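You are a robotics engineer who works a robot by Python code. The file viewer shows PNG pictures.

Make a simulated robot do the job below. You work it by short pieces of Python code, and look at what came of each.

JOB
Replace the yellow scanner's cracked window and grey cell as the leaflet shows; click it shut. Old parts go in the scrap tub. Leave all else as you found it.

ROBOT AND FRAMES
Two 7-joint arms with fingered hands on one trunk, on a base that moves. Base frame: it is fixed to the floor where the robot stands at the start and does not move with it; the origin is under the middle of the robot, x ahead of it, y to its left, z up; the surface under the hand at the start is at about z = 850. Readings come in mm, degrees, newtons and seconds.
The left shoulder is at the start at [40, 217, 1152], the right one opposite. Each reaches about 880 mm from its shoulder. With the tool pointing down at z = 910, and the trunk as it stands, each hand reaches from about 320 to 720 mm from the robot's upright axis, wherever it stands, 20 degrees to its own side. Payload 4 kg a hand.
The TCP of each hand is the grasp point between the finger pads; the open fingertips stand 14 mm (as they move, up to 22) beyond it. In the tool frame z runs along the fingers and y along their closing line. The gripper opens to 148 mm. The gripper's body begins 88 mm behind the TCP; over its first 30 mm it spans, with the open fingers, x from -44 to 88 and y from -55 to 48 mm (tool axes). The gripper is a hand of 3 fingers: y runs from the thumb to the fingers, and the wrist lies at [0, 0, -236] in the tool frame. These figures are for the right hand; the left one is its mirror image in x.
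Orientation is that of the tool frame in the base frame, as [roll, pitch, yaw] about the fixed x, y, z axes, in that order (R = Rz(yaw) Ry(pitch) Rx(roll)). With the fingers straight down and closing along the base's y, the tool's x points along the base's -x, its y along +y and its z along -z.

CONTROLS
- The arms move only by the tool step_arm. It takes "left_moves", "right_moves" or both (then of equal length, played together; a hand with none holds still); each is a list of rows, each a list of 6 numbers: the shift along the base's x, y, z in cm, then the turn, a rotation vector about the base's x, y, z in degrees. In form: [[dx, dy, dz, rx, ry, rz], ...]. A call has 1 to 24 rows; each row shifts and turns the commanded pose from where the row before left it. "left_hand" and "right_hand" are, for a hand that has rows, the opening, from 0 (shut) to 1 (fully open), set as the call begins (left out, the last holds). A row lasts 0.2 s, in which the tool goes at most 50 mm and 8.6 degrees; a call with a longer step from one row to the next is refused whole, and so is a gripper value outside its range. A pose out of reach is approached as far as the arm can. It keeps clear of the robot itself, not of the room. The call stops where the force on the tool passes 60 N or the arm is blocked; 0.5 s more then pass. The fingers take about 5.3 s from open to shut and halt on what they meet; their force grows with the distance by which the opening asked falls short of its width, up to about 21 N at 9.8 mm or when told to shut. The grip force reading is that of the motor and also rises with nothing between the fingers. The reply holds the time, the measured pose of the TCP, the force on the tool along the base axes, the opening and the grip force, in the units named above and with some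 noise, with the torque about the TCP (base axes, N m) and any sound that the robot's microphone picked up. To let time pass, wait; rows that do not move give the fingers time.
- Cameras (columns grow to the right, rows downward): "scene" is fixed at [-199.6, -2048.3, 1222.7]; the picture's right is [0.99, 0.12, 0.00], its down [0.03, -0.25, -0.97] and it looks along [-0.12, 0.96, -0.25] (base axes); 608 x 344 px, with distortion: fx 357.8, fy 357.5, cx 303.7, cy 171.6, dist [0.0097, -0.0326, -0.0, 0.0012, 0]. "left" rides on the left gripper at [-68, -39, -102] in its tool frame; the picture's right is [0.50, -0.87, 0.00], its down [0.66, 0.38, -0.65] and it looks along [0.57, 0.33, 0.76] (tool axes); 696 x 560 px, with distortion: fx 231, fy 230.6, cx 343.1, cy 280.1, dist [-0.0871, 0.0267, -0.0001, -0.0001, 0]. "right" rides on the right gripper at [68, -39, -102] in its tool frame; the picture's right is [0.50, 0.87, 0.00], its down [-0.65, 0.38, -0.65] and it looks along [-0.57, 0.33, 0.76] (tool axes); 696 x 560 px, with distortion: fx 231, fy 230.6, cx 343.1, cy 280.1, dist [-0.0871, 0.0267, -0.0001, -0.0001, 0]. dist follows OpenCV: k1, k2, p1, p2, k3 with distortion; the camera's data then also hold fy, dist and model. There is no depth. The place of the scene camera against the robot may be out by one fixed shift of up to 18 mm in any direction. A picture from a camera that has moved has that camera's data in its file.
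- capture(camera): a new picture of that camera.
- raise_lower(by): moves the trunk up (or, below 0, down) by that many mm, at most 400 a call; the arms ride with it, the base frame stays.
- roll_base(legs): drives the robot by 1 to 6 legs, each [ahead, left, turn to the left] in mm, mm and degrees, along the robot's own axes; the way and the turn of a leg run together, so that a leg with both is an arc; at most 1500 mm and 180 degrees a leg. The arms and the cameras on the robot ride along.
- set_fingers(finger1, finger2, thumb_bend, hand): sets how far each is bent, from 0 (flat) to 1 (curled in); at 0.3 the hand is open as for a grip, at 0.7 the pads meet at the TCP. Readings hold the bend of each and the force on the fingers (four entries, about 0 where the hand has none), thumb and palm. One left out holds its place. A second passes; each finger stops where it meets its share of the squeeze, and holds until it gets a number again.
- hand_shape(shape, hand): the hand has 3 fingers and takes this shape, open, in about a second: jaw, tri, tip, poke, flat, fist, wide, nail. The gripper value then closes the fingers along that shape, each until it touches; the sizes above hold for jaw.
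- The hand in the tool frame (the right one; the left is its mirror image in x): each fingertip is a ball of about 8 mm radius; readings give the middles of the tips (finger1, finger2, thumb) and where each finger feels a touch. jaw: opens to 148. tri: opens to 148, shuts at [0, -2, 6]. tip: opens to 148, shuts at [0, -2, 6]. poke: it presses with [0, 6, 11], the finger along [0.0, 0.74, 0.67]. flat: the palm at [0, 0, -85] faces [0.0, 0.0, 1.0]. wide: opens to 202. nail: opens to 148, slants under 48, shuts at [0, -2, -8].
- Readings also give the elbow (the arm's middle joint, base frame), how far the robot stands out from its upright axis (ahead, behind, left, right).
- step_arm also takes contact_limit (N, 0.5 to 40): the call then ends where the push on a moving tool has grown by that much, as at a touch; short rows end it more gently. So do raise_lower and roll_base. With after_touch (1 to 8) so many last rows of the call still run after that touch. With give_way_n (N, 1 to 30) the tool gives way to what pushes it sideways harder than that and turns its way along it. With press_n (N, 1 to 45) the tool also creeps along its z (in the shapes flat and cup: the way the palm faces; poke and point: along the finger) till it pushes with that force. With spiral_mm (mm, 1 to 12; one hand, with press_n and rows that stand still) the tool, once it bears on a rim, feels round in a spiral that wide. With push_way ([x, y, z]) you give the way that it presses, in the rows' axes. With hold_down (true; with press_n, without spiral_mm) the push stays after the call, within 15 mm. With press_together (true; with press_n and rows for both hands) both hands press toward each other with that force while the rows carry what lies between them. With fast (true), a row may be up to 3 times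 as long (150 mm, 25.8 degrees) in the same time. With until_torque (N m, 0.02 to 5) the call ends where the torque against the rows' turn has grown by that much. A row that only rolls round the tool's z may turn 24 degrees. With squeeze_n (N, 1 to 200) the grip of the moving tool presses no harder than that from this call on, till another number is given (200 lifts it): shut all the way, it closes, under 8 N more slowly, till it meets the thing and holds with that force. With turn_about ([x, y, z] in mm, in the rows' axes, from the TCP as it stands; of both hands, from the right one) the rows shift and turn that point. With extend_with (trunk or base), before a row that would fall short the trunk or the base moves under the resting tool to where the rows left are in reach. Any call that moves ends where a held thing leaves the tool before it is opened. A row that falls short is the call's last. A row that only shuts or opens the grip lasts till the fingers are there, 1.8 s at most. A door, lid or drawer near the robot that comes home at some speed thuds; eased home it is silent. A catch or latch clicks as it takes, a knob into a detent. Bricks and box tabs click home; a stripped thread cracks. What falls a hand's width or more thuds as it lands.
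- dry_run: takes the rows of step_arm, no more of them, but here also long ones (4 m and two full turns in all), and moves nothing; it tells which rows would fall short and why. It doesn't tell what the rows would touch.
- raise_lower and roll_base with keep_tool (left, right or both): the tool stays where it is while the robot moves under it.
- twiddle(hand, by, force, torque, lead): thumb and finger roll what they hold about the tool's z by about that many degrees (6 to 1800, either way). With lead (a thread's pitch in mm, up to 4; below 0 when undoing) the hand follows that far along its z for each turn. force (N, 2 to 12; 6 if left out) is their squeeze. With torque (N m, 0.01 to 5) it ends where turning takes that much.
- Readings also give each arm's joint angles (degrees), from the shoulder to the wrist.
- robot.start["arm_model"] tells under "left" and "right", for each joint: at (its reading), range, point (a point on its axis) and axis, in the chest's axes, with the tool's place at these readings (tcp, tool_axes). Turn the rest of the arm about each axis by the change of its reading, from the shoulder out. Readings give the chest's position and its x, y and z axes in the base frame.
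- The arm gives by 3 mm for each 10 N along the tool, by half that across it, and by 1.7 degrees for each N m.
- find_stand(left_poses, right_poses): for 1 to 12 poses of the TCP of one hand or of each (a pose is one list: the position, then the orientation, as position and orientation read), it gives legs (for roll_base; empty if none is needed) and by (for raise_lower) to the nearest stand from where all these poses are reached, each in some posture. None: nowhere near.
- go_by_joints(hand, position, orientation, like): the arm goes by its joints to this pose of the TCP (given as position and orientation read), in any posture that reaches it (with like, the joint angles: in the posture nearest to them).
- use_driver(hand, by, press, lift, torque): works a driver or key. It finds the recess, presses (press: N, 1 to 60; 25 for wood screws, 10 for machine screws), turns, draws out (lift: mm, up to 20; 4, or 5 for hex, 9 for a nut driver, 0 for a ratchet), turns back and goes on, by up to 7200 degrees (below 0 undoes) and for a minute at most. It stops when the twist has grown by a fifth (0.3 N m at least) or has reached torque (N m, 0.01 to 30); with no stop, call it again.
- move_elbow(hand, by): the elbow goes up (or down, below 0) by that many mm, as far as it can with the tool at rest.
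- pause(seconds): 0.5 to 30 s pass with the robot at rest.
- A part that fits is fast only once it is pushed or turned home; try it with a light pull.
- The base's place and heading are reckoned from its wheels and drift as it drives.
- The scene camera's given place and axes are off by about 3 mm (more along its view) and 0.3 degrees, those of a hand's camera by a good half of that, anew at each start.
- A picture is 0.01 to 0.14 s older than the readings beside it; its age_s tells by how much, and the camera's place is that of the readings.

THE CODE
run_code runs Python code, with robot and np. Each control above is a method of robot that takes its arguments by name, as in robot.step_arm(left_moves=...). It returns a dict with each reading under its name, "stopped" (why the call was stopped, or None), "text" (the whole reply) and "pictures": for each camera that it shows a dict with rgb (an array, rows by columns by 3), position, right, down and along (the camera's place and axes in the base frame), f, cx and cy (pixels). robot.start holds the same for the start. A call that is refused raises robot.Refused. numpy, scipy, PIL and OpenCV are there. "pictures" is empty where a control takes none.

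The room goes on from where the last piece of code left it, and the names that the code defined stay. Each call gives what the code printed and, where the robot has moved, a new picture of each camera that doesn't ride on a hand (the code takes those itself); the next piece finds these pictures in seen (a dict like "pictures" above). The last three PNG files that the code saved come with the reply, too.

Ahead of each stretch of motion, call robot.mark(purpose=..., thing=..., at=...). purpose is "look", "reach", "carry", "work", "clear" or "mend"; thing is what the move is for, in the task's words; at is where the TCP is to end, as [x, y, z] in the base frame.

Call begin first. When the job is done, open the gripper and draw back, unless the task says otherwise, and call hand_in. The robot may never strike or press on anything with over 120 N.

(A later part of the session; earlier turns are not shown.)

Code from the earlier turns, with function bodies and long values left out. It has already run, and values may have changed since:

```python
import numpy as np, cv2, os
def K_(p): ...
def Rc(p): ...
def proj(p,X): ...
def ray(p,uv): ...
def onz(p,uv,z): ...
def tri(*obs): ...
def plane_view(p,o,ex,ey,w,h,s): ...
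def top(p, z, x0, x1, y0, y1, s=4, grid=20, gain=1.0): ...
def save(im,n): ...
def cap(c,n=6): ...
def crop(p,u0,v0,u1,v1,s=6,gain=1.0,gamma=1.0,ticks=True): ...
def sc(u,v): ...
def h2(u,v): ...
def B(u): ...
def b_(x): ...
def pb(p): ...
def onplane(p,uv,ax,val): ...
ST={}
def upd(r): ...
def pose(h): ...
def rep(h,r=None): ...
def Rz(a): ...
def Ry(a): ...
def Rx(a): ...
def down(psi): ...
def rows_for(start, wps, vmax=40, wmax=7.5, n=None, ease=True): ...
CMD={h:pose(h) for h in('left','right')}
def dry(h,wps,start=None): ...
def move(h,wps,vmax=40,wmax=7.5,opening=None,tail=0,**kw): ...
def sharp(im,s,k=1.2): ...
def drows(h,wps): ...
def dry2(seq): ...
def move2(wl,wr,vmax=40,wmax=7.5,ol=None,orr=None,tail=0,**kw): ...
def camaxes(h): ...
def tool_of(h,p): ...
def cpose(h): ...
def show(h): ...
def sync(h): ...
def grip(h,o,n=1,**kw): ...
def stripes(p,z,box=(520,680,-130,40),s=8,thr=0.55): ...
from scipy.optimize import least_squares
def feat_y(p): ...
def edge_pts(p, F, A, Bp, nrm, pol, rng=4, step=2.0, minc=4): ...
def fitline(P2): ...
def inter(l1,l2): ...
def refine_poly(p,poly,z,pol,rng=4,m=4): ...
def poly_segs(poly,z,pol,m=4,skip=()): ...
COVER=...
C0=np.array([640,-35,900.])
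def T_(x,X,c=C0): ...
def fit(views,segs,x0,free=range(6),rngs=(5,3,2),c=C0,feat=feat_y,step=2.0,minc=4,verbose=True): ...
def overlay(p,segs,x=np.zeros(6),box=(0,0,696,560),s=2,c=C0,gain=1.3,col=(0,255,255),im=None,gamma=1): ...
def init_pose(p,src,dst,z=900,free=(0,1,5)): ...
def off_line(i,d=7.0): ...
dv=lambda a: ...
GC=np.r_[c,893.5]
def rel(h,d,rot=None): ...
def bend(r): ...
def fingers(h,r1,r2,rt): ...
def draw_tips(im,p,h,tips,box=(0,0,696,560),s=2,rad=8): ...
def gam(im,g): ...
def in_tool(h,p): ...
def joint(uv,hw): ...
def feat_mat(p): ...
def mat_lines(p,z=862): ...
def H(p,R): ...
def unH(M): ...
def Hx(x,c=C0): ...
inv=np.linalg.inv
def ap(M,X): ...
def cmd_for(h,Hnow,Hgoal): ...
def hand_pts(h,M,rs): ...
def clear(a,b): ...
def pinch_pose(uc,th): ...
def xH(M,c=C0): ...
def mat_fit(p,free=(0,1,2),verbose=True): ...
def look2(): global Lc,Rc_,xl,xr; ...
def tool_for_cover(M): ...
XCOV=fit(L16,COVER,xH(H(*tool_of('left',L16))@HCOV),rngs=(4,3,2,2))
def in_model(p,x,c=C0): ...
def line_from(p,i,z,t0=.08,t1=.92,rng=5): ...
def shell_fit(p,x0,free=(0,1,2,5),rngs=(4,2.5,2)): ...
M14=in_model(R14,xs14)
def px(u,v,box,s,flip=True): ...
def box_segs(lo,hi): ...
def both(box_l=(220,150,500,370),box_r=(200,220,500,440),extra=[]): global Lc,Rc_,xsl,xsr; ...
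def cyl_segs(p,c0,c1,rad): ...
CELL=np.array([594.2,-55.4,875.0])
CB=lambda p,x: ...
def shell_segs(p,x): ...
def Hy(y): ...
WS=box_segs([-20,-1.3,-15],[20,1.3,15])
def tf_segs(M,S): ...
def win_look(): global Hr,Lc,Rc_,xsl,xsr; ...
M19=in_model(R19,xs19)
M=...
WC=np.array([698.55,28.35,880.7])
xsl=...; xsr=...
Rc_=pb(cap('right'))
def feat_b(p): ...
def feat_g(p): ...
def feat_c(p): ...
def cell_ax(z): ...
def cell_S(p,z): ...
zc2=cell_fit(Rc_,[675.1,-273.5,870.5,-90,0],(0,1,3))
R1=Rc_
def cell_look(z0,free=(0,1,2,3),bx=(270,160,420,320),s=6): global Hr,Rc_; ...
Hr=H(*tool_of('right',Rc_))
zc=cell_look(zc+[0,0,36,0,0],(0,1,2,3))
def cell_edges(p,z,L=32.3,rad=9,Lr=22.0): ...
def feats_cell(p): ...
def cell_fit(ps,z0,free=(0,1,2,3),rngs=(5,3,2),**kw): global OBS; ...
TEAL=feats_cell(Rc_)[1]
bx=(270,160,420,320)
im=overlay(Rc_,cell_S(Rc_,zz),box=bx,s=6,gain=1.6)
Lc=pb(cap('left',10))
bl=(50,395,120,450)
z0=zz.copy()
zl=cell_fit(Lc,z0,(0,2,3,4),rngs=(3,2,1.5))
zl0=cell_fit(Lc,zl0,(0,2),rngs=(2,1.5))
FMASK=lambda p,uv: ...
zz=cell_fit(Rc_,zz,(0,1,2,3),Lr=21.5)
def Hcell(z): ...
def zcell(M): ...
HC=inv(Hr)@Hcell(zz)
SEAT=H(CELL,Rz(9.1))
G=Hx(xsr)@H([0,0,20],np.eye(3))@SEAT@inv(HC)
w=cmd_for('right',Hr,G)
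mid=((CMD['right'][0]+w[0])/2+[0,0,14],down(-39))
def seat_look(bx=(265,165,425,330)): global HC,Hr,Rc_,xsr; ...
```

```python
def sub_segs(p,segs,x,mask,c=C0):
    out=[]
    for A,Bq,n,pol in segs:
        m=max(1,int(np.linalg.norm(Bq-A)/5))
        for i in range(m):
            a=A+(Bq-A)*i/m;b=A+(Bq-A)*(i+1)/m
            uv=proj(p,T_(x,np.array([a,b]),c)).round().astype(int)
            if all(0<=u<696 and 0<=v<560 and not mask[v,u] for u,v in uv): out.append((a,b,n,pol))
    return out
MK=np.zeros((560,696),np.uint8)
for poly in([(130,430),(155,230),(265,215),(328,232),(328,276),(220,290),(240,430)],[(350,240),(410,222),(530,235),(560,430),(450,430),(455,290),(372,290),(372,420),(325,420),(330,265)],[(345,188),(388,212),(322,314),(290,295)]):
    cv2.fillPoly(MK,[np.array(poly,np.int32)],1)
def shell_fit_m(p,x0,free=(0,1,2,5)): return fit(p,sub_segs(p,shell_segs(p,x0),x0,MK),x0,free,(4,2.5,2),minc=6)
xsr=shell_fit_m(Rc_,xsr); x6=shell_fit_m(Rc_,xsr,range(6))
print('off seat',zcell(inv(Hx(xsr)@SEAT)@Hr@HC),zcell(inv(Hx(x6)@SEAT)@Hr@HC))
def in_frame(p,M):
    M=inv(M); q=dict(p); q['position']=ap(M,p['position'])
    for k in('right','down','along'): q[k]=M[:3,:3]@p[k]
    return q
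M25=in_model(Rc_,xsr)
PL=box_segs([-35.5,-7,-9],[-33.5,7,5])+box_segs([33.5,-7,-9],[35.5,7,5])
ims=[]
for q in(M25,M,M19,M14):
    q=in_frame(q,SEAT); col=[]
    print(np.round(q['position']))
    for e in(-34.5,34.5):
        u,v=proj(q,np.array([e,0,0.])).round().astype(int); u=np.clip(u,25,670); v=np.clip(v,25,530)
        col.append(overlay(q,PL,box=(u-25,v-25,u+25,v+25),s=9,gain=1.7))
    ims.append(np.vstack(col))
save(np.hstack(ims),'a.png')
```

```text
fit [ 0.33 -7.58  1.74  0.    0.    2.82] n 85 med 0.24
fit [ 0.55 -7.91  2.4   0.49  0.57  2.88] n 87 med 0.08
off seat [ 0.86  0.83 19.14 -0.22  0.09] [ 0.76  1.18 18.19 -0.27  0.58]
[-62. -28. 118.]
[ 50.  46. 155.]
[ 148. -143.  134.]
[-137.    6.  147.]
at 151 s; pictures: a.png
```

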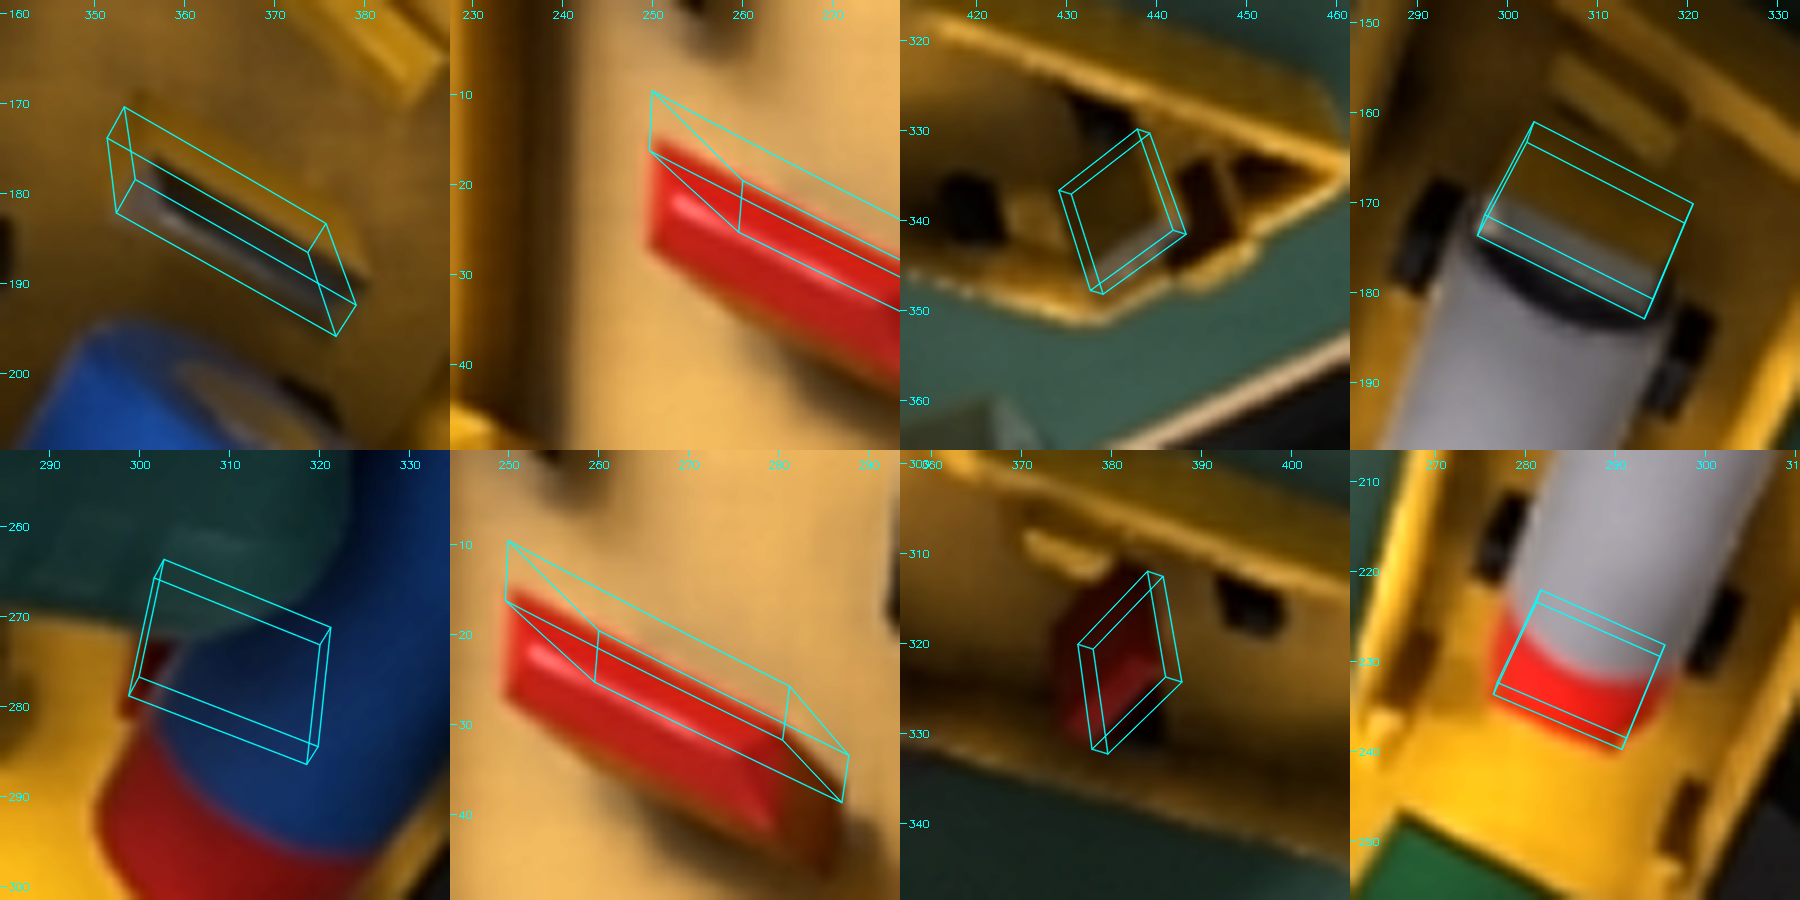

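```python
Rs=(Hx(xsr)@SEAT)[:3,:3]
r=move('right',[rel('right',Rs@[-0.4,-1.0,-8])],vmax=3,contact_limit=2.5,tail=1)
def seat_look(bx=(265,165,425,330)):
    global Rc_,Hr,xsr,HC
    Rc_=pb(cap('right')); Hr=H(*tool_of('right',Rc_)); xsr=shell_fit_m(Rc_,xsr)
    z=cell_fit(Rc_,zcell(Hr@HC),(0,1,2,3),Lr=21.5); HC=inv(Hr)@Hcell(z); print('in tool',HC[:3,3],np.round(HC[:3,0]*57.3,1))
    im=overlay(Rc_,shell_segs(Rc_,xsr)+CB(Rc_,xsr),xsr,bx,6,gain=1.6)
    save(np.hstack([overlay(Rc_,cell_S(Rc_,z),box=bx,s=6,im=im,col=(255,0,255)),crop(Rc_,*bx,6,1.8,.8)]),'a.png')
    o=zcell(inv(Hx(xsr)@SEAT)@Hcell(z)); print('off seat',o); return o
o=seat_look()
Lc=pb(cap('left')); save(overlay(Lc,CB(Lc,xsl),xsl,(50,280,170,390),8,gain=1.6)[::-1,::-1].copy(),'b.png')
```

```text
right t 152.6 pos [598.75 -57.16 886.  ] rpy [ 179.8   -0.4 -169.5] F [1.32 0.54 0.9 ] T [-0.04, 0.01, 0.03] w 15.4 gf 6.1 ff [1.4, 5.7, 0.0, 0.1, 7.0, 0.0] stop None
   tips [[12.2, 7.5, -11.3], [-4.0, 7.4, -7.7], [-0.3, -21.2, -6.2]] bend [0.72, 0.74, 0.57] q [80.8, 14.9, -81.6, 92.2, -138.5, 118.3, 115.4]
   extra {'right_touch': [[10.2, 0.3, -4.0], [-1.5, 1.8, -1.6], [2.2, -15.3, -2.1]], "right joints allow a turn about the tool's z of": [70.0, -300.0]}
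fit [ 0.51 -8.29  0.26  0.    0.    2.82] n 84 med 0.25
cell [595.4  -67.6  886.91  11.79   0.03] n 72 med 0.1 rms 0.28
in tool [ 4.75 -8.51 -3.07] [-57.3   1.2  -0.4]
off seat [-0.7  -1.57 11.65 -0.12  0.03]
at 153 s; pictures: scene, a.png, b.png
```

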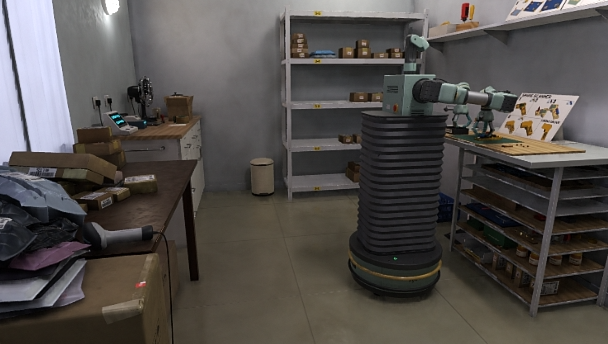

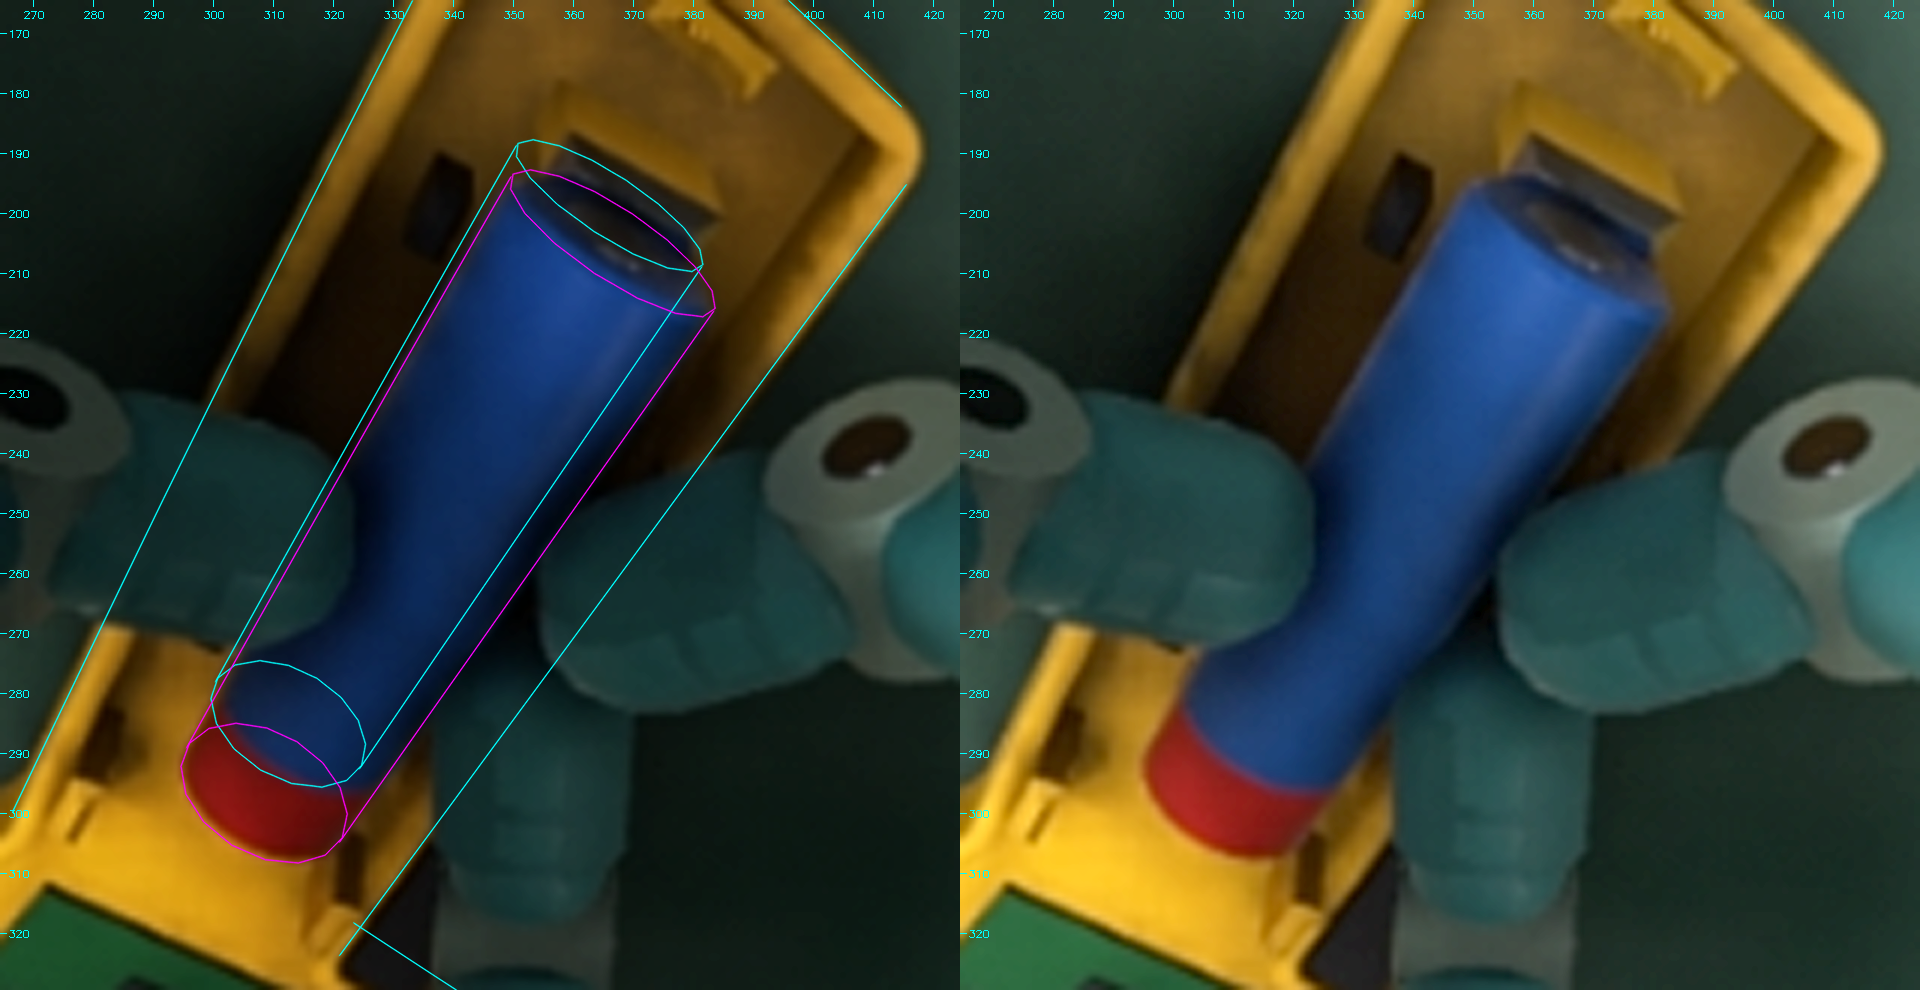

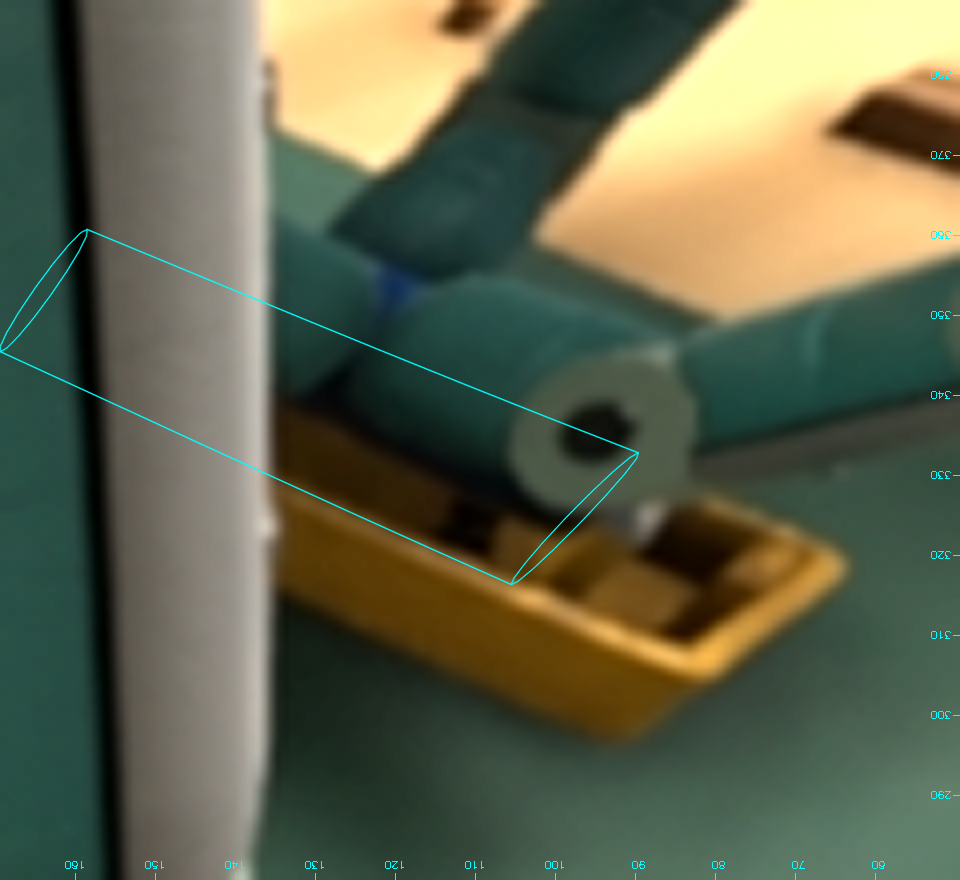

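```python
r=move('right',[rel('right',Rs@[0.6,1.0,-3]),rel('right',Rs@[0.6,1.0,-13])],vmax=2,contact_limit=2.5,tail=2)
o=seat_look()
Lc=pb(cap('left')); save(overlay(Lc,CB(Lc,xsl),xsl,(50,280,170,390),8,gain=1.6)[::-1,::-1].copy(),'b.png')
```

```text
right t 154.4 pos [598.56 -55.74 875.2 ] rpy [ 179.9   -0.4 -169.5] F [-0.52 -0.68  1.4 ] T [-0.01, -0.02, 0.02] w 16.0 gf 5.9 ff [1.6, 5.9, 0.0, 0.1, 8.0, 0.0] stop stopped in row 7 (right hand): the force on the tool changed by as much as was asked; the commanded pose now lies on the row's line, as far along as the tool got
   tips [[12.2, 7.5, -11.3], [-4.0, 7.4, -7.7], [-0.3, -21.2, -6.2]] bend [0.73, 0.74, 0.56] q [80.0, 14.7, -82.0, 91.8, -138.9, 117.5, 115.6]
   extra {'right_touch': [[8.7, 1.5, -4.0], [-1.6, 2.2, -1.2], [2.7, -16.8, -2.7]], "right joints allow a turn about the tool's z of": [70.0, -300.0], 'stopped in row 7 (right hand)': "the force on the tool changed by as much as was asked; the commanded pose now lies on the row's line, as far along as the tool got"}
fit [ 0.5  -7.53  0.43  0.    0.    2.67] n 86 med 0.22
cell [593.63 -66.54 879.4   11.13   0.09] n 76 med 0.26 rms 0.41
in tool [ 6.69 -9.1  -4.58] [-57.3   0.6  -0.4]
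off seat [-2.33 -1.05  3.97 -0.64  0.09]
at 154 s; pictures: scene, a.png, b.png
```

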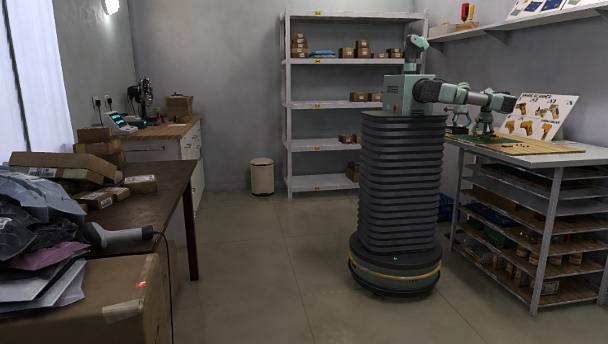

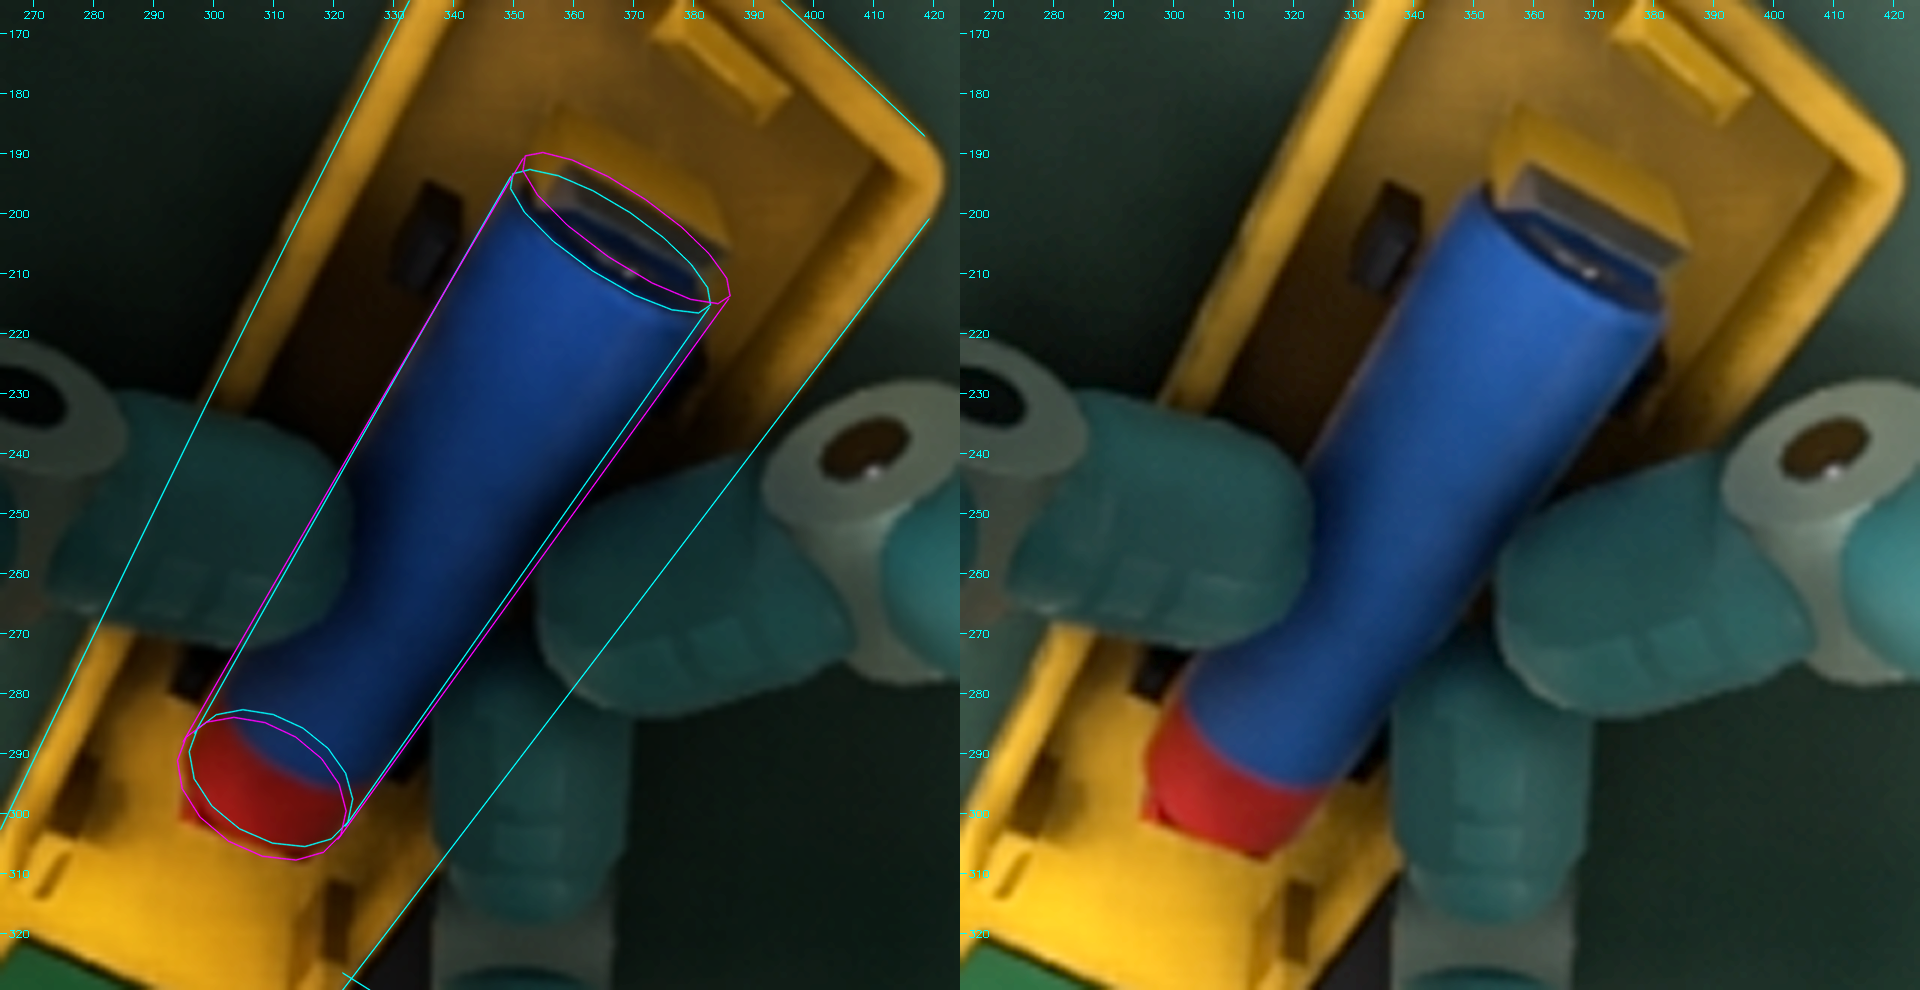

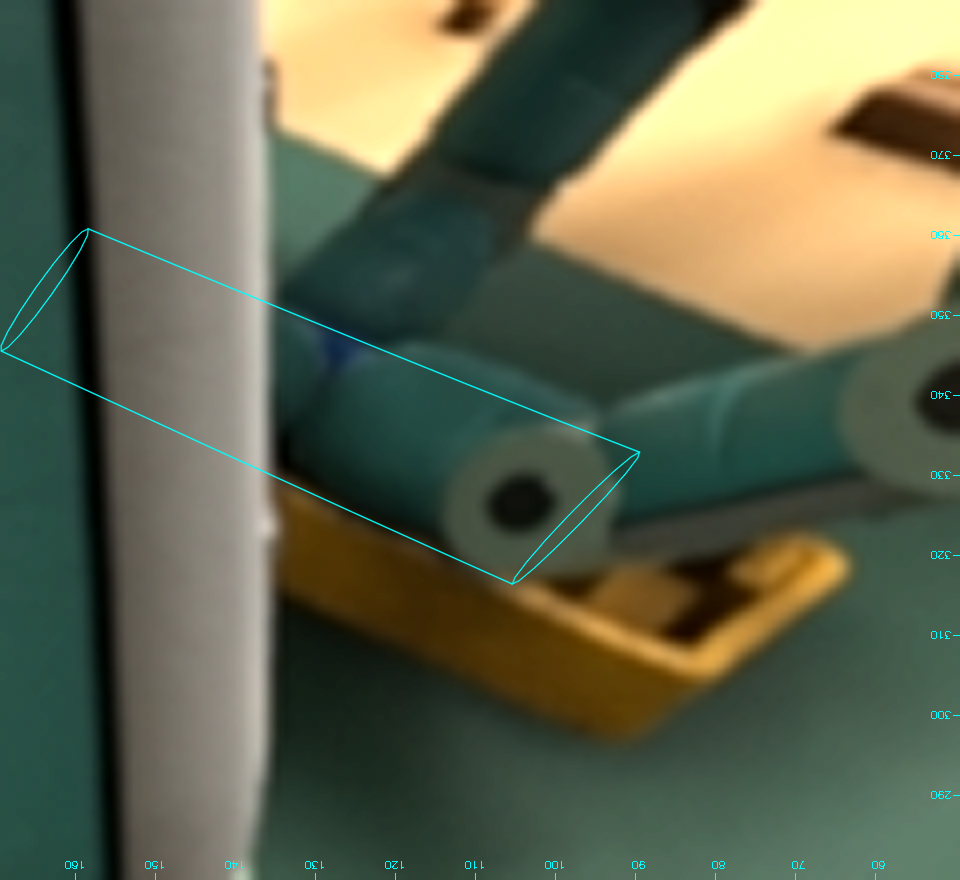

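```python
w=rel('right',[0,0,30])
robot.mark(purpose='clear',thing='new blue cell',at=B(w[0]).tolist())
r=move('right',[rel('right',[0,0,0.6])],opening=38/148,tail=5)
if ST['right_grip_width']>33 and max(ST['right_finger forces'])<1.5:
    r=move('right',[w],vmax=10)
Rc_=pb(cap('right')); xsr=shell_fit_m(Rc_,xsr)
bx=(265,140,425,305)
save(np.hstack([overlay(Rc_,shell_segs(Rc_,xsr)+CB(Rc_,xsr),xsr,bx,6,gain=1.6),crop(Rc_,*bx,6,1.8,.8)]),'a.png')
Lc=pb(cap('left')); bl=(50,280,170,390); save(np.hstack([overlay(Lc,CB(Lc,xsl)+shell_segs(Lc,xsl),xsl,bl,7,gain=1.6),crop(Lc,*bl,7,1.6)])[::-1,::-1].copy(),'b.png')
```

```text
right t 156.6 pos [597.51 -55.42 876.5 ] rpy [ 179.8   -0.4 -169.5] F [ 0.57 -0.18 -0.8 ] T [0.0, 0.0, 0.02] w 37.1 gf 0.1 ff [0.0, 0.1, 0.0, 0.0, 0.0, 0.0] stop None
   tips [[22.2, 12.8, -7.9], [-24.6, 13.5, -7.8], [-0.1, -28.4, -7.8]] bend [0.64, 0.64, 0.52] q [80.1, 14.7, -81.9, 92.1, -138.9, 117.7, 115.8]
   extra {'left_mean force': [-0.19, 0.15, 0.05], 'right_mean force': [-0.13, 0.32, 0.1], "right joints allow a turn about the tool's z of": [70.0, -300.0]}
right t 157.8 pos [598.56 -55.74 906.7 ] rpy [ 179.7   -0.2 -169.4] F [-0.17  0.47  0.  ] T [0.02, 0.01, 0.01] w 37.1 gf 0.2 ff [0.0, 0.0, 0.0, 0.0, 0.1, 0.0] stop None
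   tips [[22.2, 12.8, -7.9], [-24.6, 13.5, -7.8], [-0.1, -28.4, -7.8]] bend [0.64, 0.64, 0.52] q [83.2, 14.7, -81.2, 92.5, -137.0, 119.9, 115.1]
   extra {"right joints allow a turn about the tool's z of": [70.0, -300.0]}
fit [ 1.17 -7.45  0.93  0.    0.    2.66] n 74 med 0.19
at 158 s; pictures: scene, a.png, b.png
```

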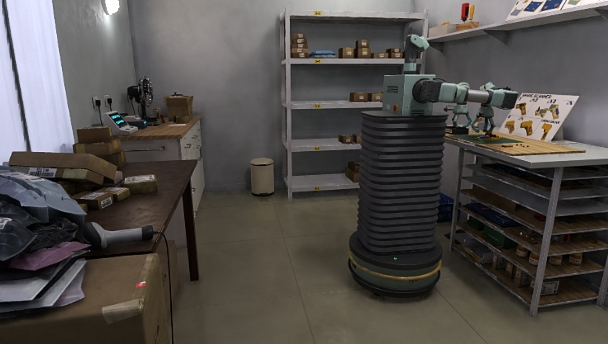

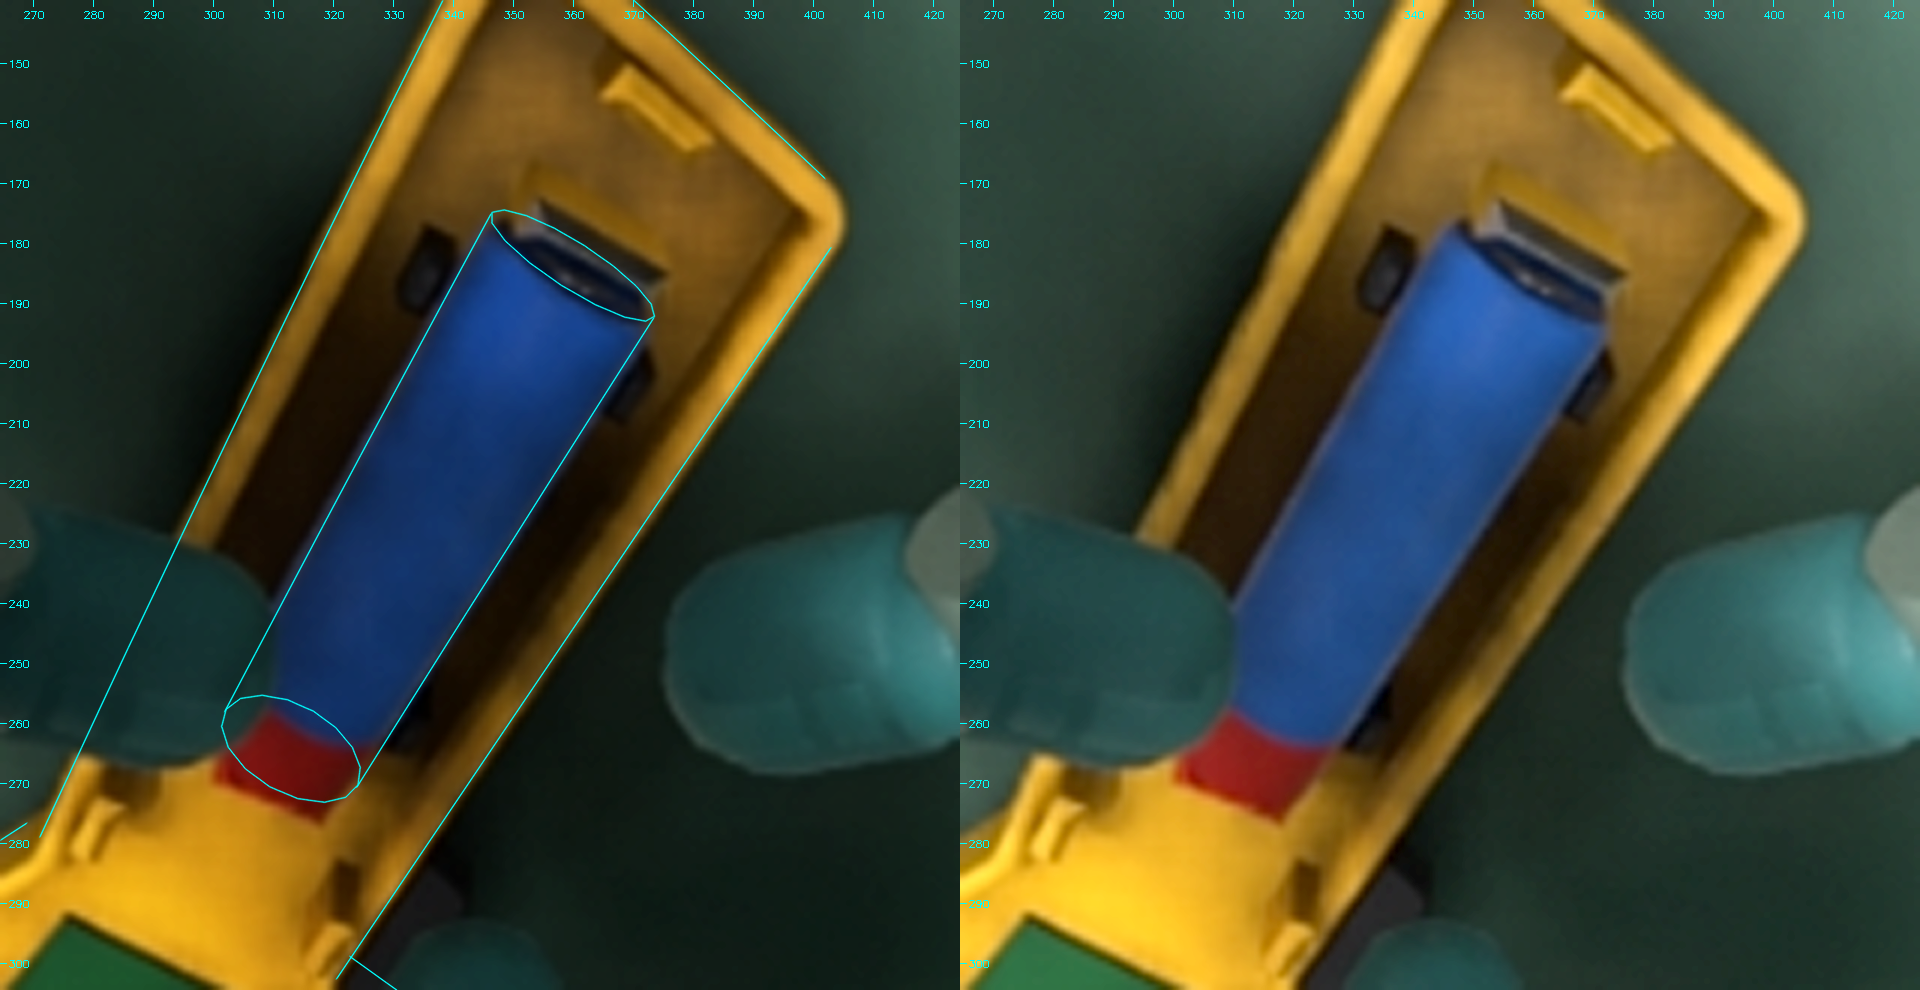

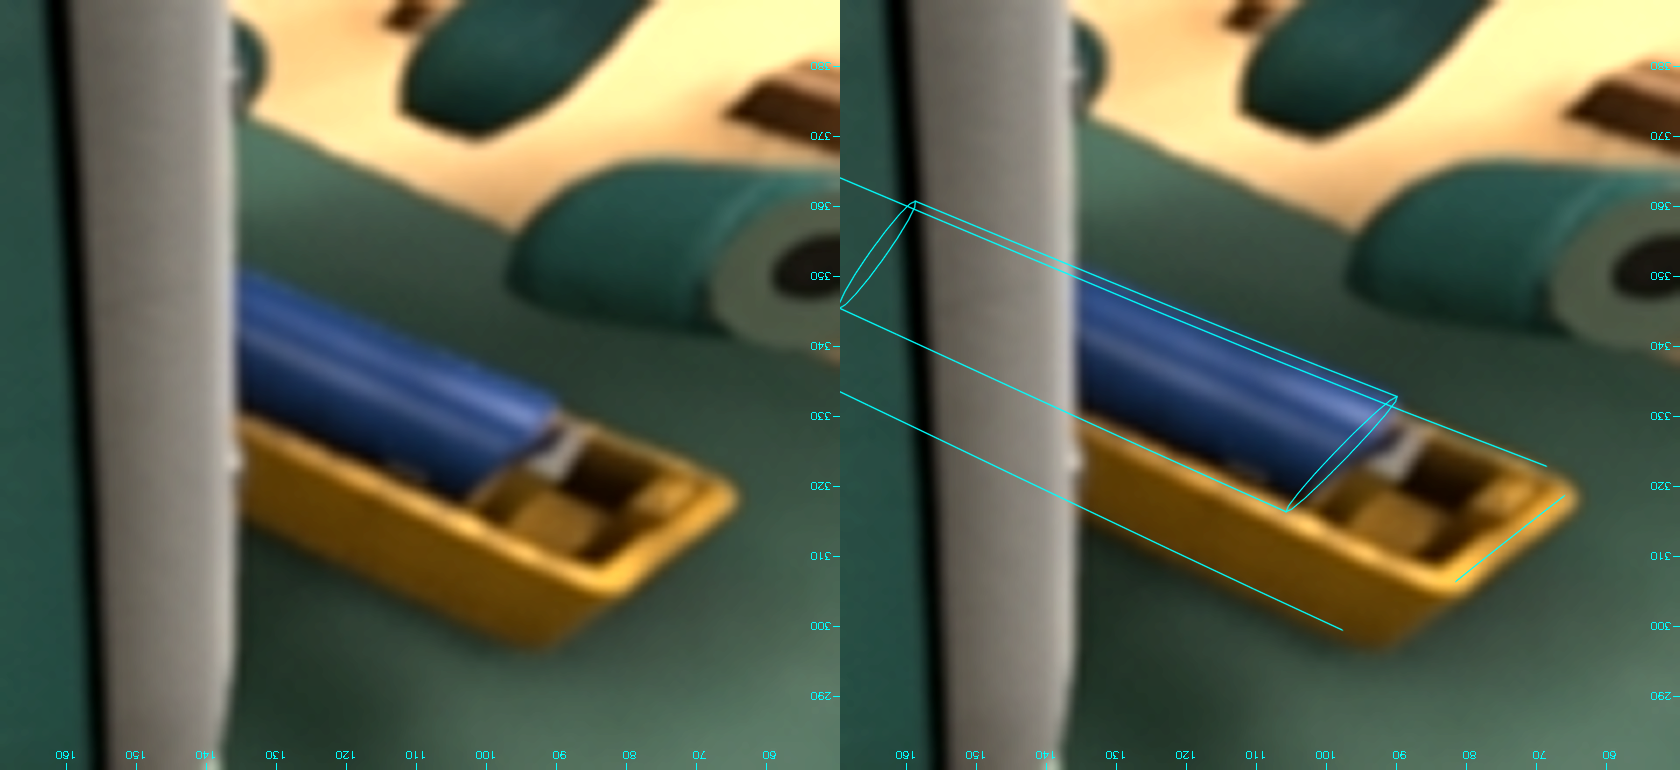

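```python
sync('left')
PC=T_(XCOV,GC); print(PC,CMD['left'][0])
RV=(np.array([612,-228,903.]),down(51))
L1w=(np.array([603,198,938.]),down(145))
L2w=(np.array([636,305,936.]),down(50)); L3w=(PC+[0,0,36],down(-23+XCOV[5]))
dry2([(L1w,RV),(L2w,RV),(L3w,RV),((PC,L3w[1]),RV),((PC+[0,0,75],L3w[1]),RV),((T_(xsl,GC)+[0,0,45],down(-20)),RV),((T_(xsl,GC),down(-20)),RV)])
print(clear(hand_pts('right',H(*RV),(27,27,27)),hand_pts('left',H(T_(xsl,GC),down(-20)),(63,45,40))))
```

```text
[658.27 384.56 868.07] [596.95 180.01 904.36]
every row is in reach
left fingertips at the last pose, as now bent (base frame): [[686.0, 161.0, 901.0], [639.0, 163.0, 901.0], [660.0, 122.0, 901.0]]
right fingertips at the last pose, as now bent (base frame): [[631.0, -55.0, 912.0], [648.0, -11.0, 912.0], [678.0, -49.0, 912.0]]
[(49.1, 'f2', 'th'), (64.7, 'wrist', 'wrist'), (88.6, 'f2', 'palm'), (89.0, 'palm', 'th')]
at 158 s; pictures: scene
```

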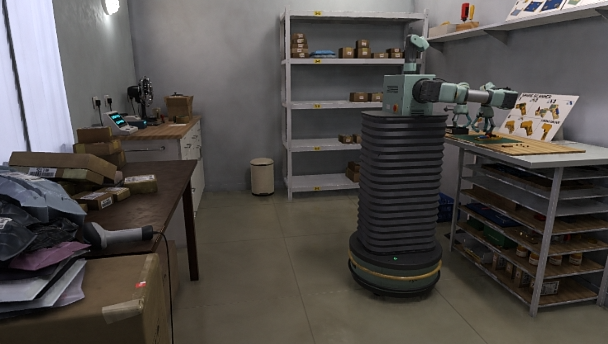

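```python
robot.mark(purpose='reach',thing="scanner's cover",at=B(PC).tolist())
r=move2([(CMD['left'][0]+[0,2,14],down(174)),L1w],[RV],vmax=25)
Lc=pb(cap('left')); L26=Lc; xsl=shell_fit(Lc,xsl,(0,1,5))
bl=(150,280,470,420); save(np.vstack([overlay(Lc,CB(Lc,xsl)+tf_segs(H(WC,np.eye(3)),WS),xsl,bl,5,gain=1.5),crop(Lc,*bl,5,1.5)])[::-1,::-1].copy(),'c.png')
if not r['stopped']:
    r=upd(robot.hand_shape(shape='jaw',hand='left')); rep('left',r)
    r=move('left',[L2w,L3w],vmax=30,wmax=7.5,opening=0.76,squeeze_n=200)
Lc=pb(cap('left')); Rc_=pb(cap('right'))
xc=fit(Lc,COVER,XCOV,(0,1,2,5)); save(overlay(Lc,COVER,xc),'a.png')
save(overlay(Rc_,shell_segs(Rc_,xsr)+CB(Rc_,xsr),xsr,(200,280,490,430),6),'b.png')
```

```text
left t 159.8 pos [602.39 199.29 938.9 ] rpy [179.9   0.1 -35.1] F [-0.23  0.28  0.3 ] T [0.01, -0.01, -0.01] w 36.8 gf 0.0 ff [0.1, 0.0, 0.0, 0.0, 0.0, 0.0] stop None
   tips [[-24.1, 12.5, -8.2], [23.3, 13.1, -8.2], [0.2, -26.7, -8.8]] bend [0.64, 0.64, 0.53] q [90.6, 45.0, -86.1, 102.3, -127.2, 115.5, 74.1]
   extra {"left joints allow a turn about the tool's z of": [250.0, -120.0], "right joints allow a turn about the tool's z of": [130.0, -240.0]}
right t 159.8 pos [ 612.04 -225.39  902.7 ] rpy [-180.     0.3 -128.8] F [ 0.07 -0.44  0.1 ] T [-0.01, 0.02, 0.03] w 37.1 gf 0.1 ff [0.2, 0.0, 0.0, 0.1, 0.2, 0.0] stop None
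   tips [[22.2, 12.8, -7.9], [-24.6, 13.5, -7.8], [-0.1, -28.4, -7.8]] bend [0.64, 0.64, 0.52] q [87.9, 38.1, -88.6, 99.6, -127.2, 109.4, 64.8]
   extra {"left joints allow a turn about the tool's z of": [250.0, -120.0], "right joints allow a turn about the tool's z of": [130.0, -240.0]}
fit [ 0.08 -8.44  1.    0.    0.    2.6 ] n 133 med 0.3
left t 160.7 pos [602.29 199.32 938.9 ] rpy [179.9   0.2 -35.1] F [0.05 0.51 0.2 ] T [0.01, 0.02, 0.01] w 142.3 gf 0.0 ff [0.0, 0.0, 0.1, 0.1, 0.0, 0.0] stop None
   tips [[-69.0, 39.7, 5.6], [70.4, 41.2, 5.9], [0.4, -80.1, 5.8]] bend [0.31, 0.31, 0.32] q [90.6, 45.0, -86.0, 102.3, -127.2, 115.5, 74.2]
left t 165.8 pos [659.02 386.93 901.3 ] rpy [-179.7    0.2  158.5] F [-0.66  0.93  1.1 ] T [0.05, -0.01, -0.02] w 109.6 gf 0.1 ff [0.0, 0.0, 0.0, 0.1, 0.0, 0.0] stop None
   tips [[-55.7, 31.6, 5.3], [55.9, 32.1, 5.8], [0.2, -63.8, 5.9]] bend [0.4, 0.39, 0.41] q [100.1, 53.1, -109.9, 75.0, -109.8, 95.8, -120.1]
   extra {"left joints allow a turn about the tool's z of": [50.0, -310.0]}
fit [-12.79 425.41 -25.73  -0.5   -0.15   1.53] n 407 med 0.11
at 166 s; pictures: scene, c.png, a.png, b.png
```

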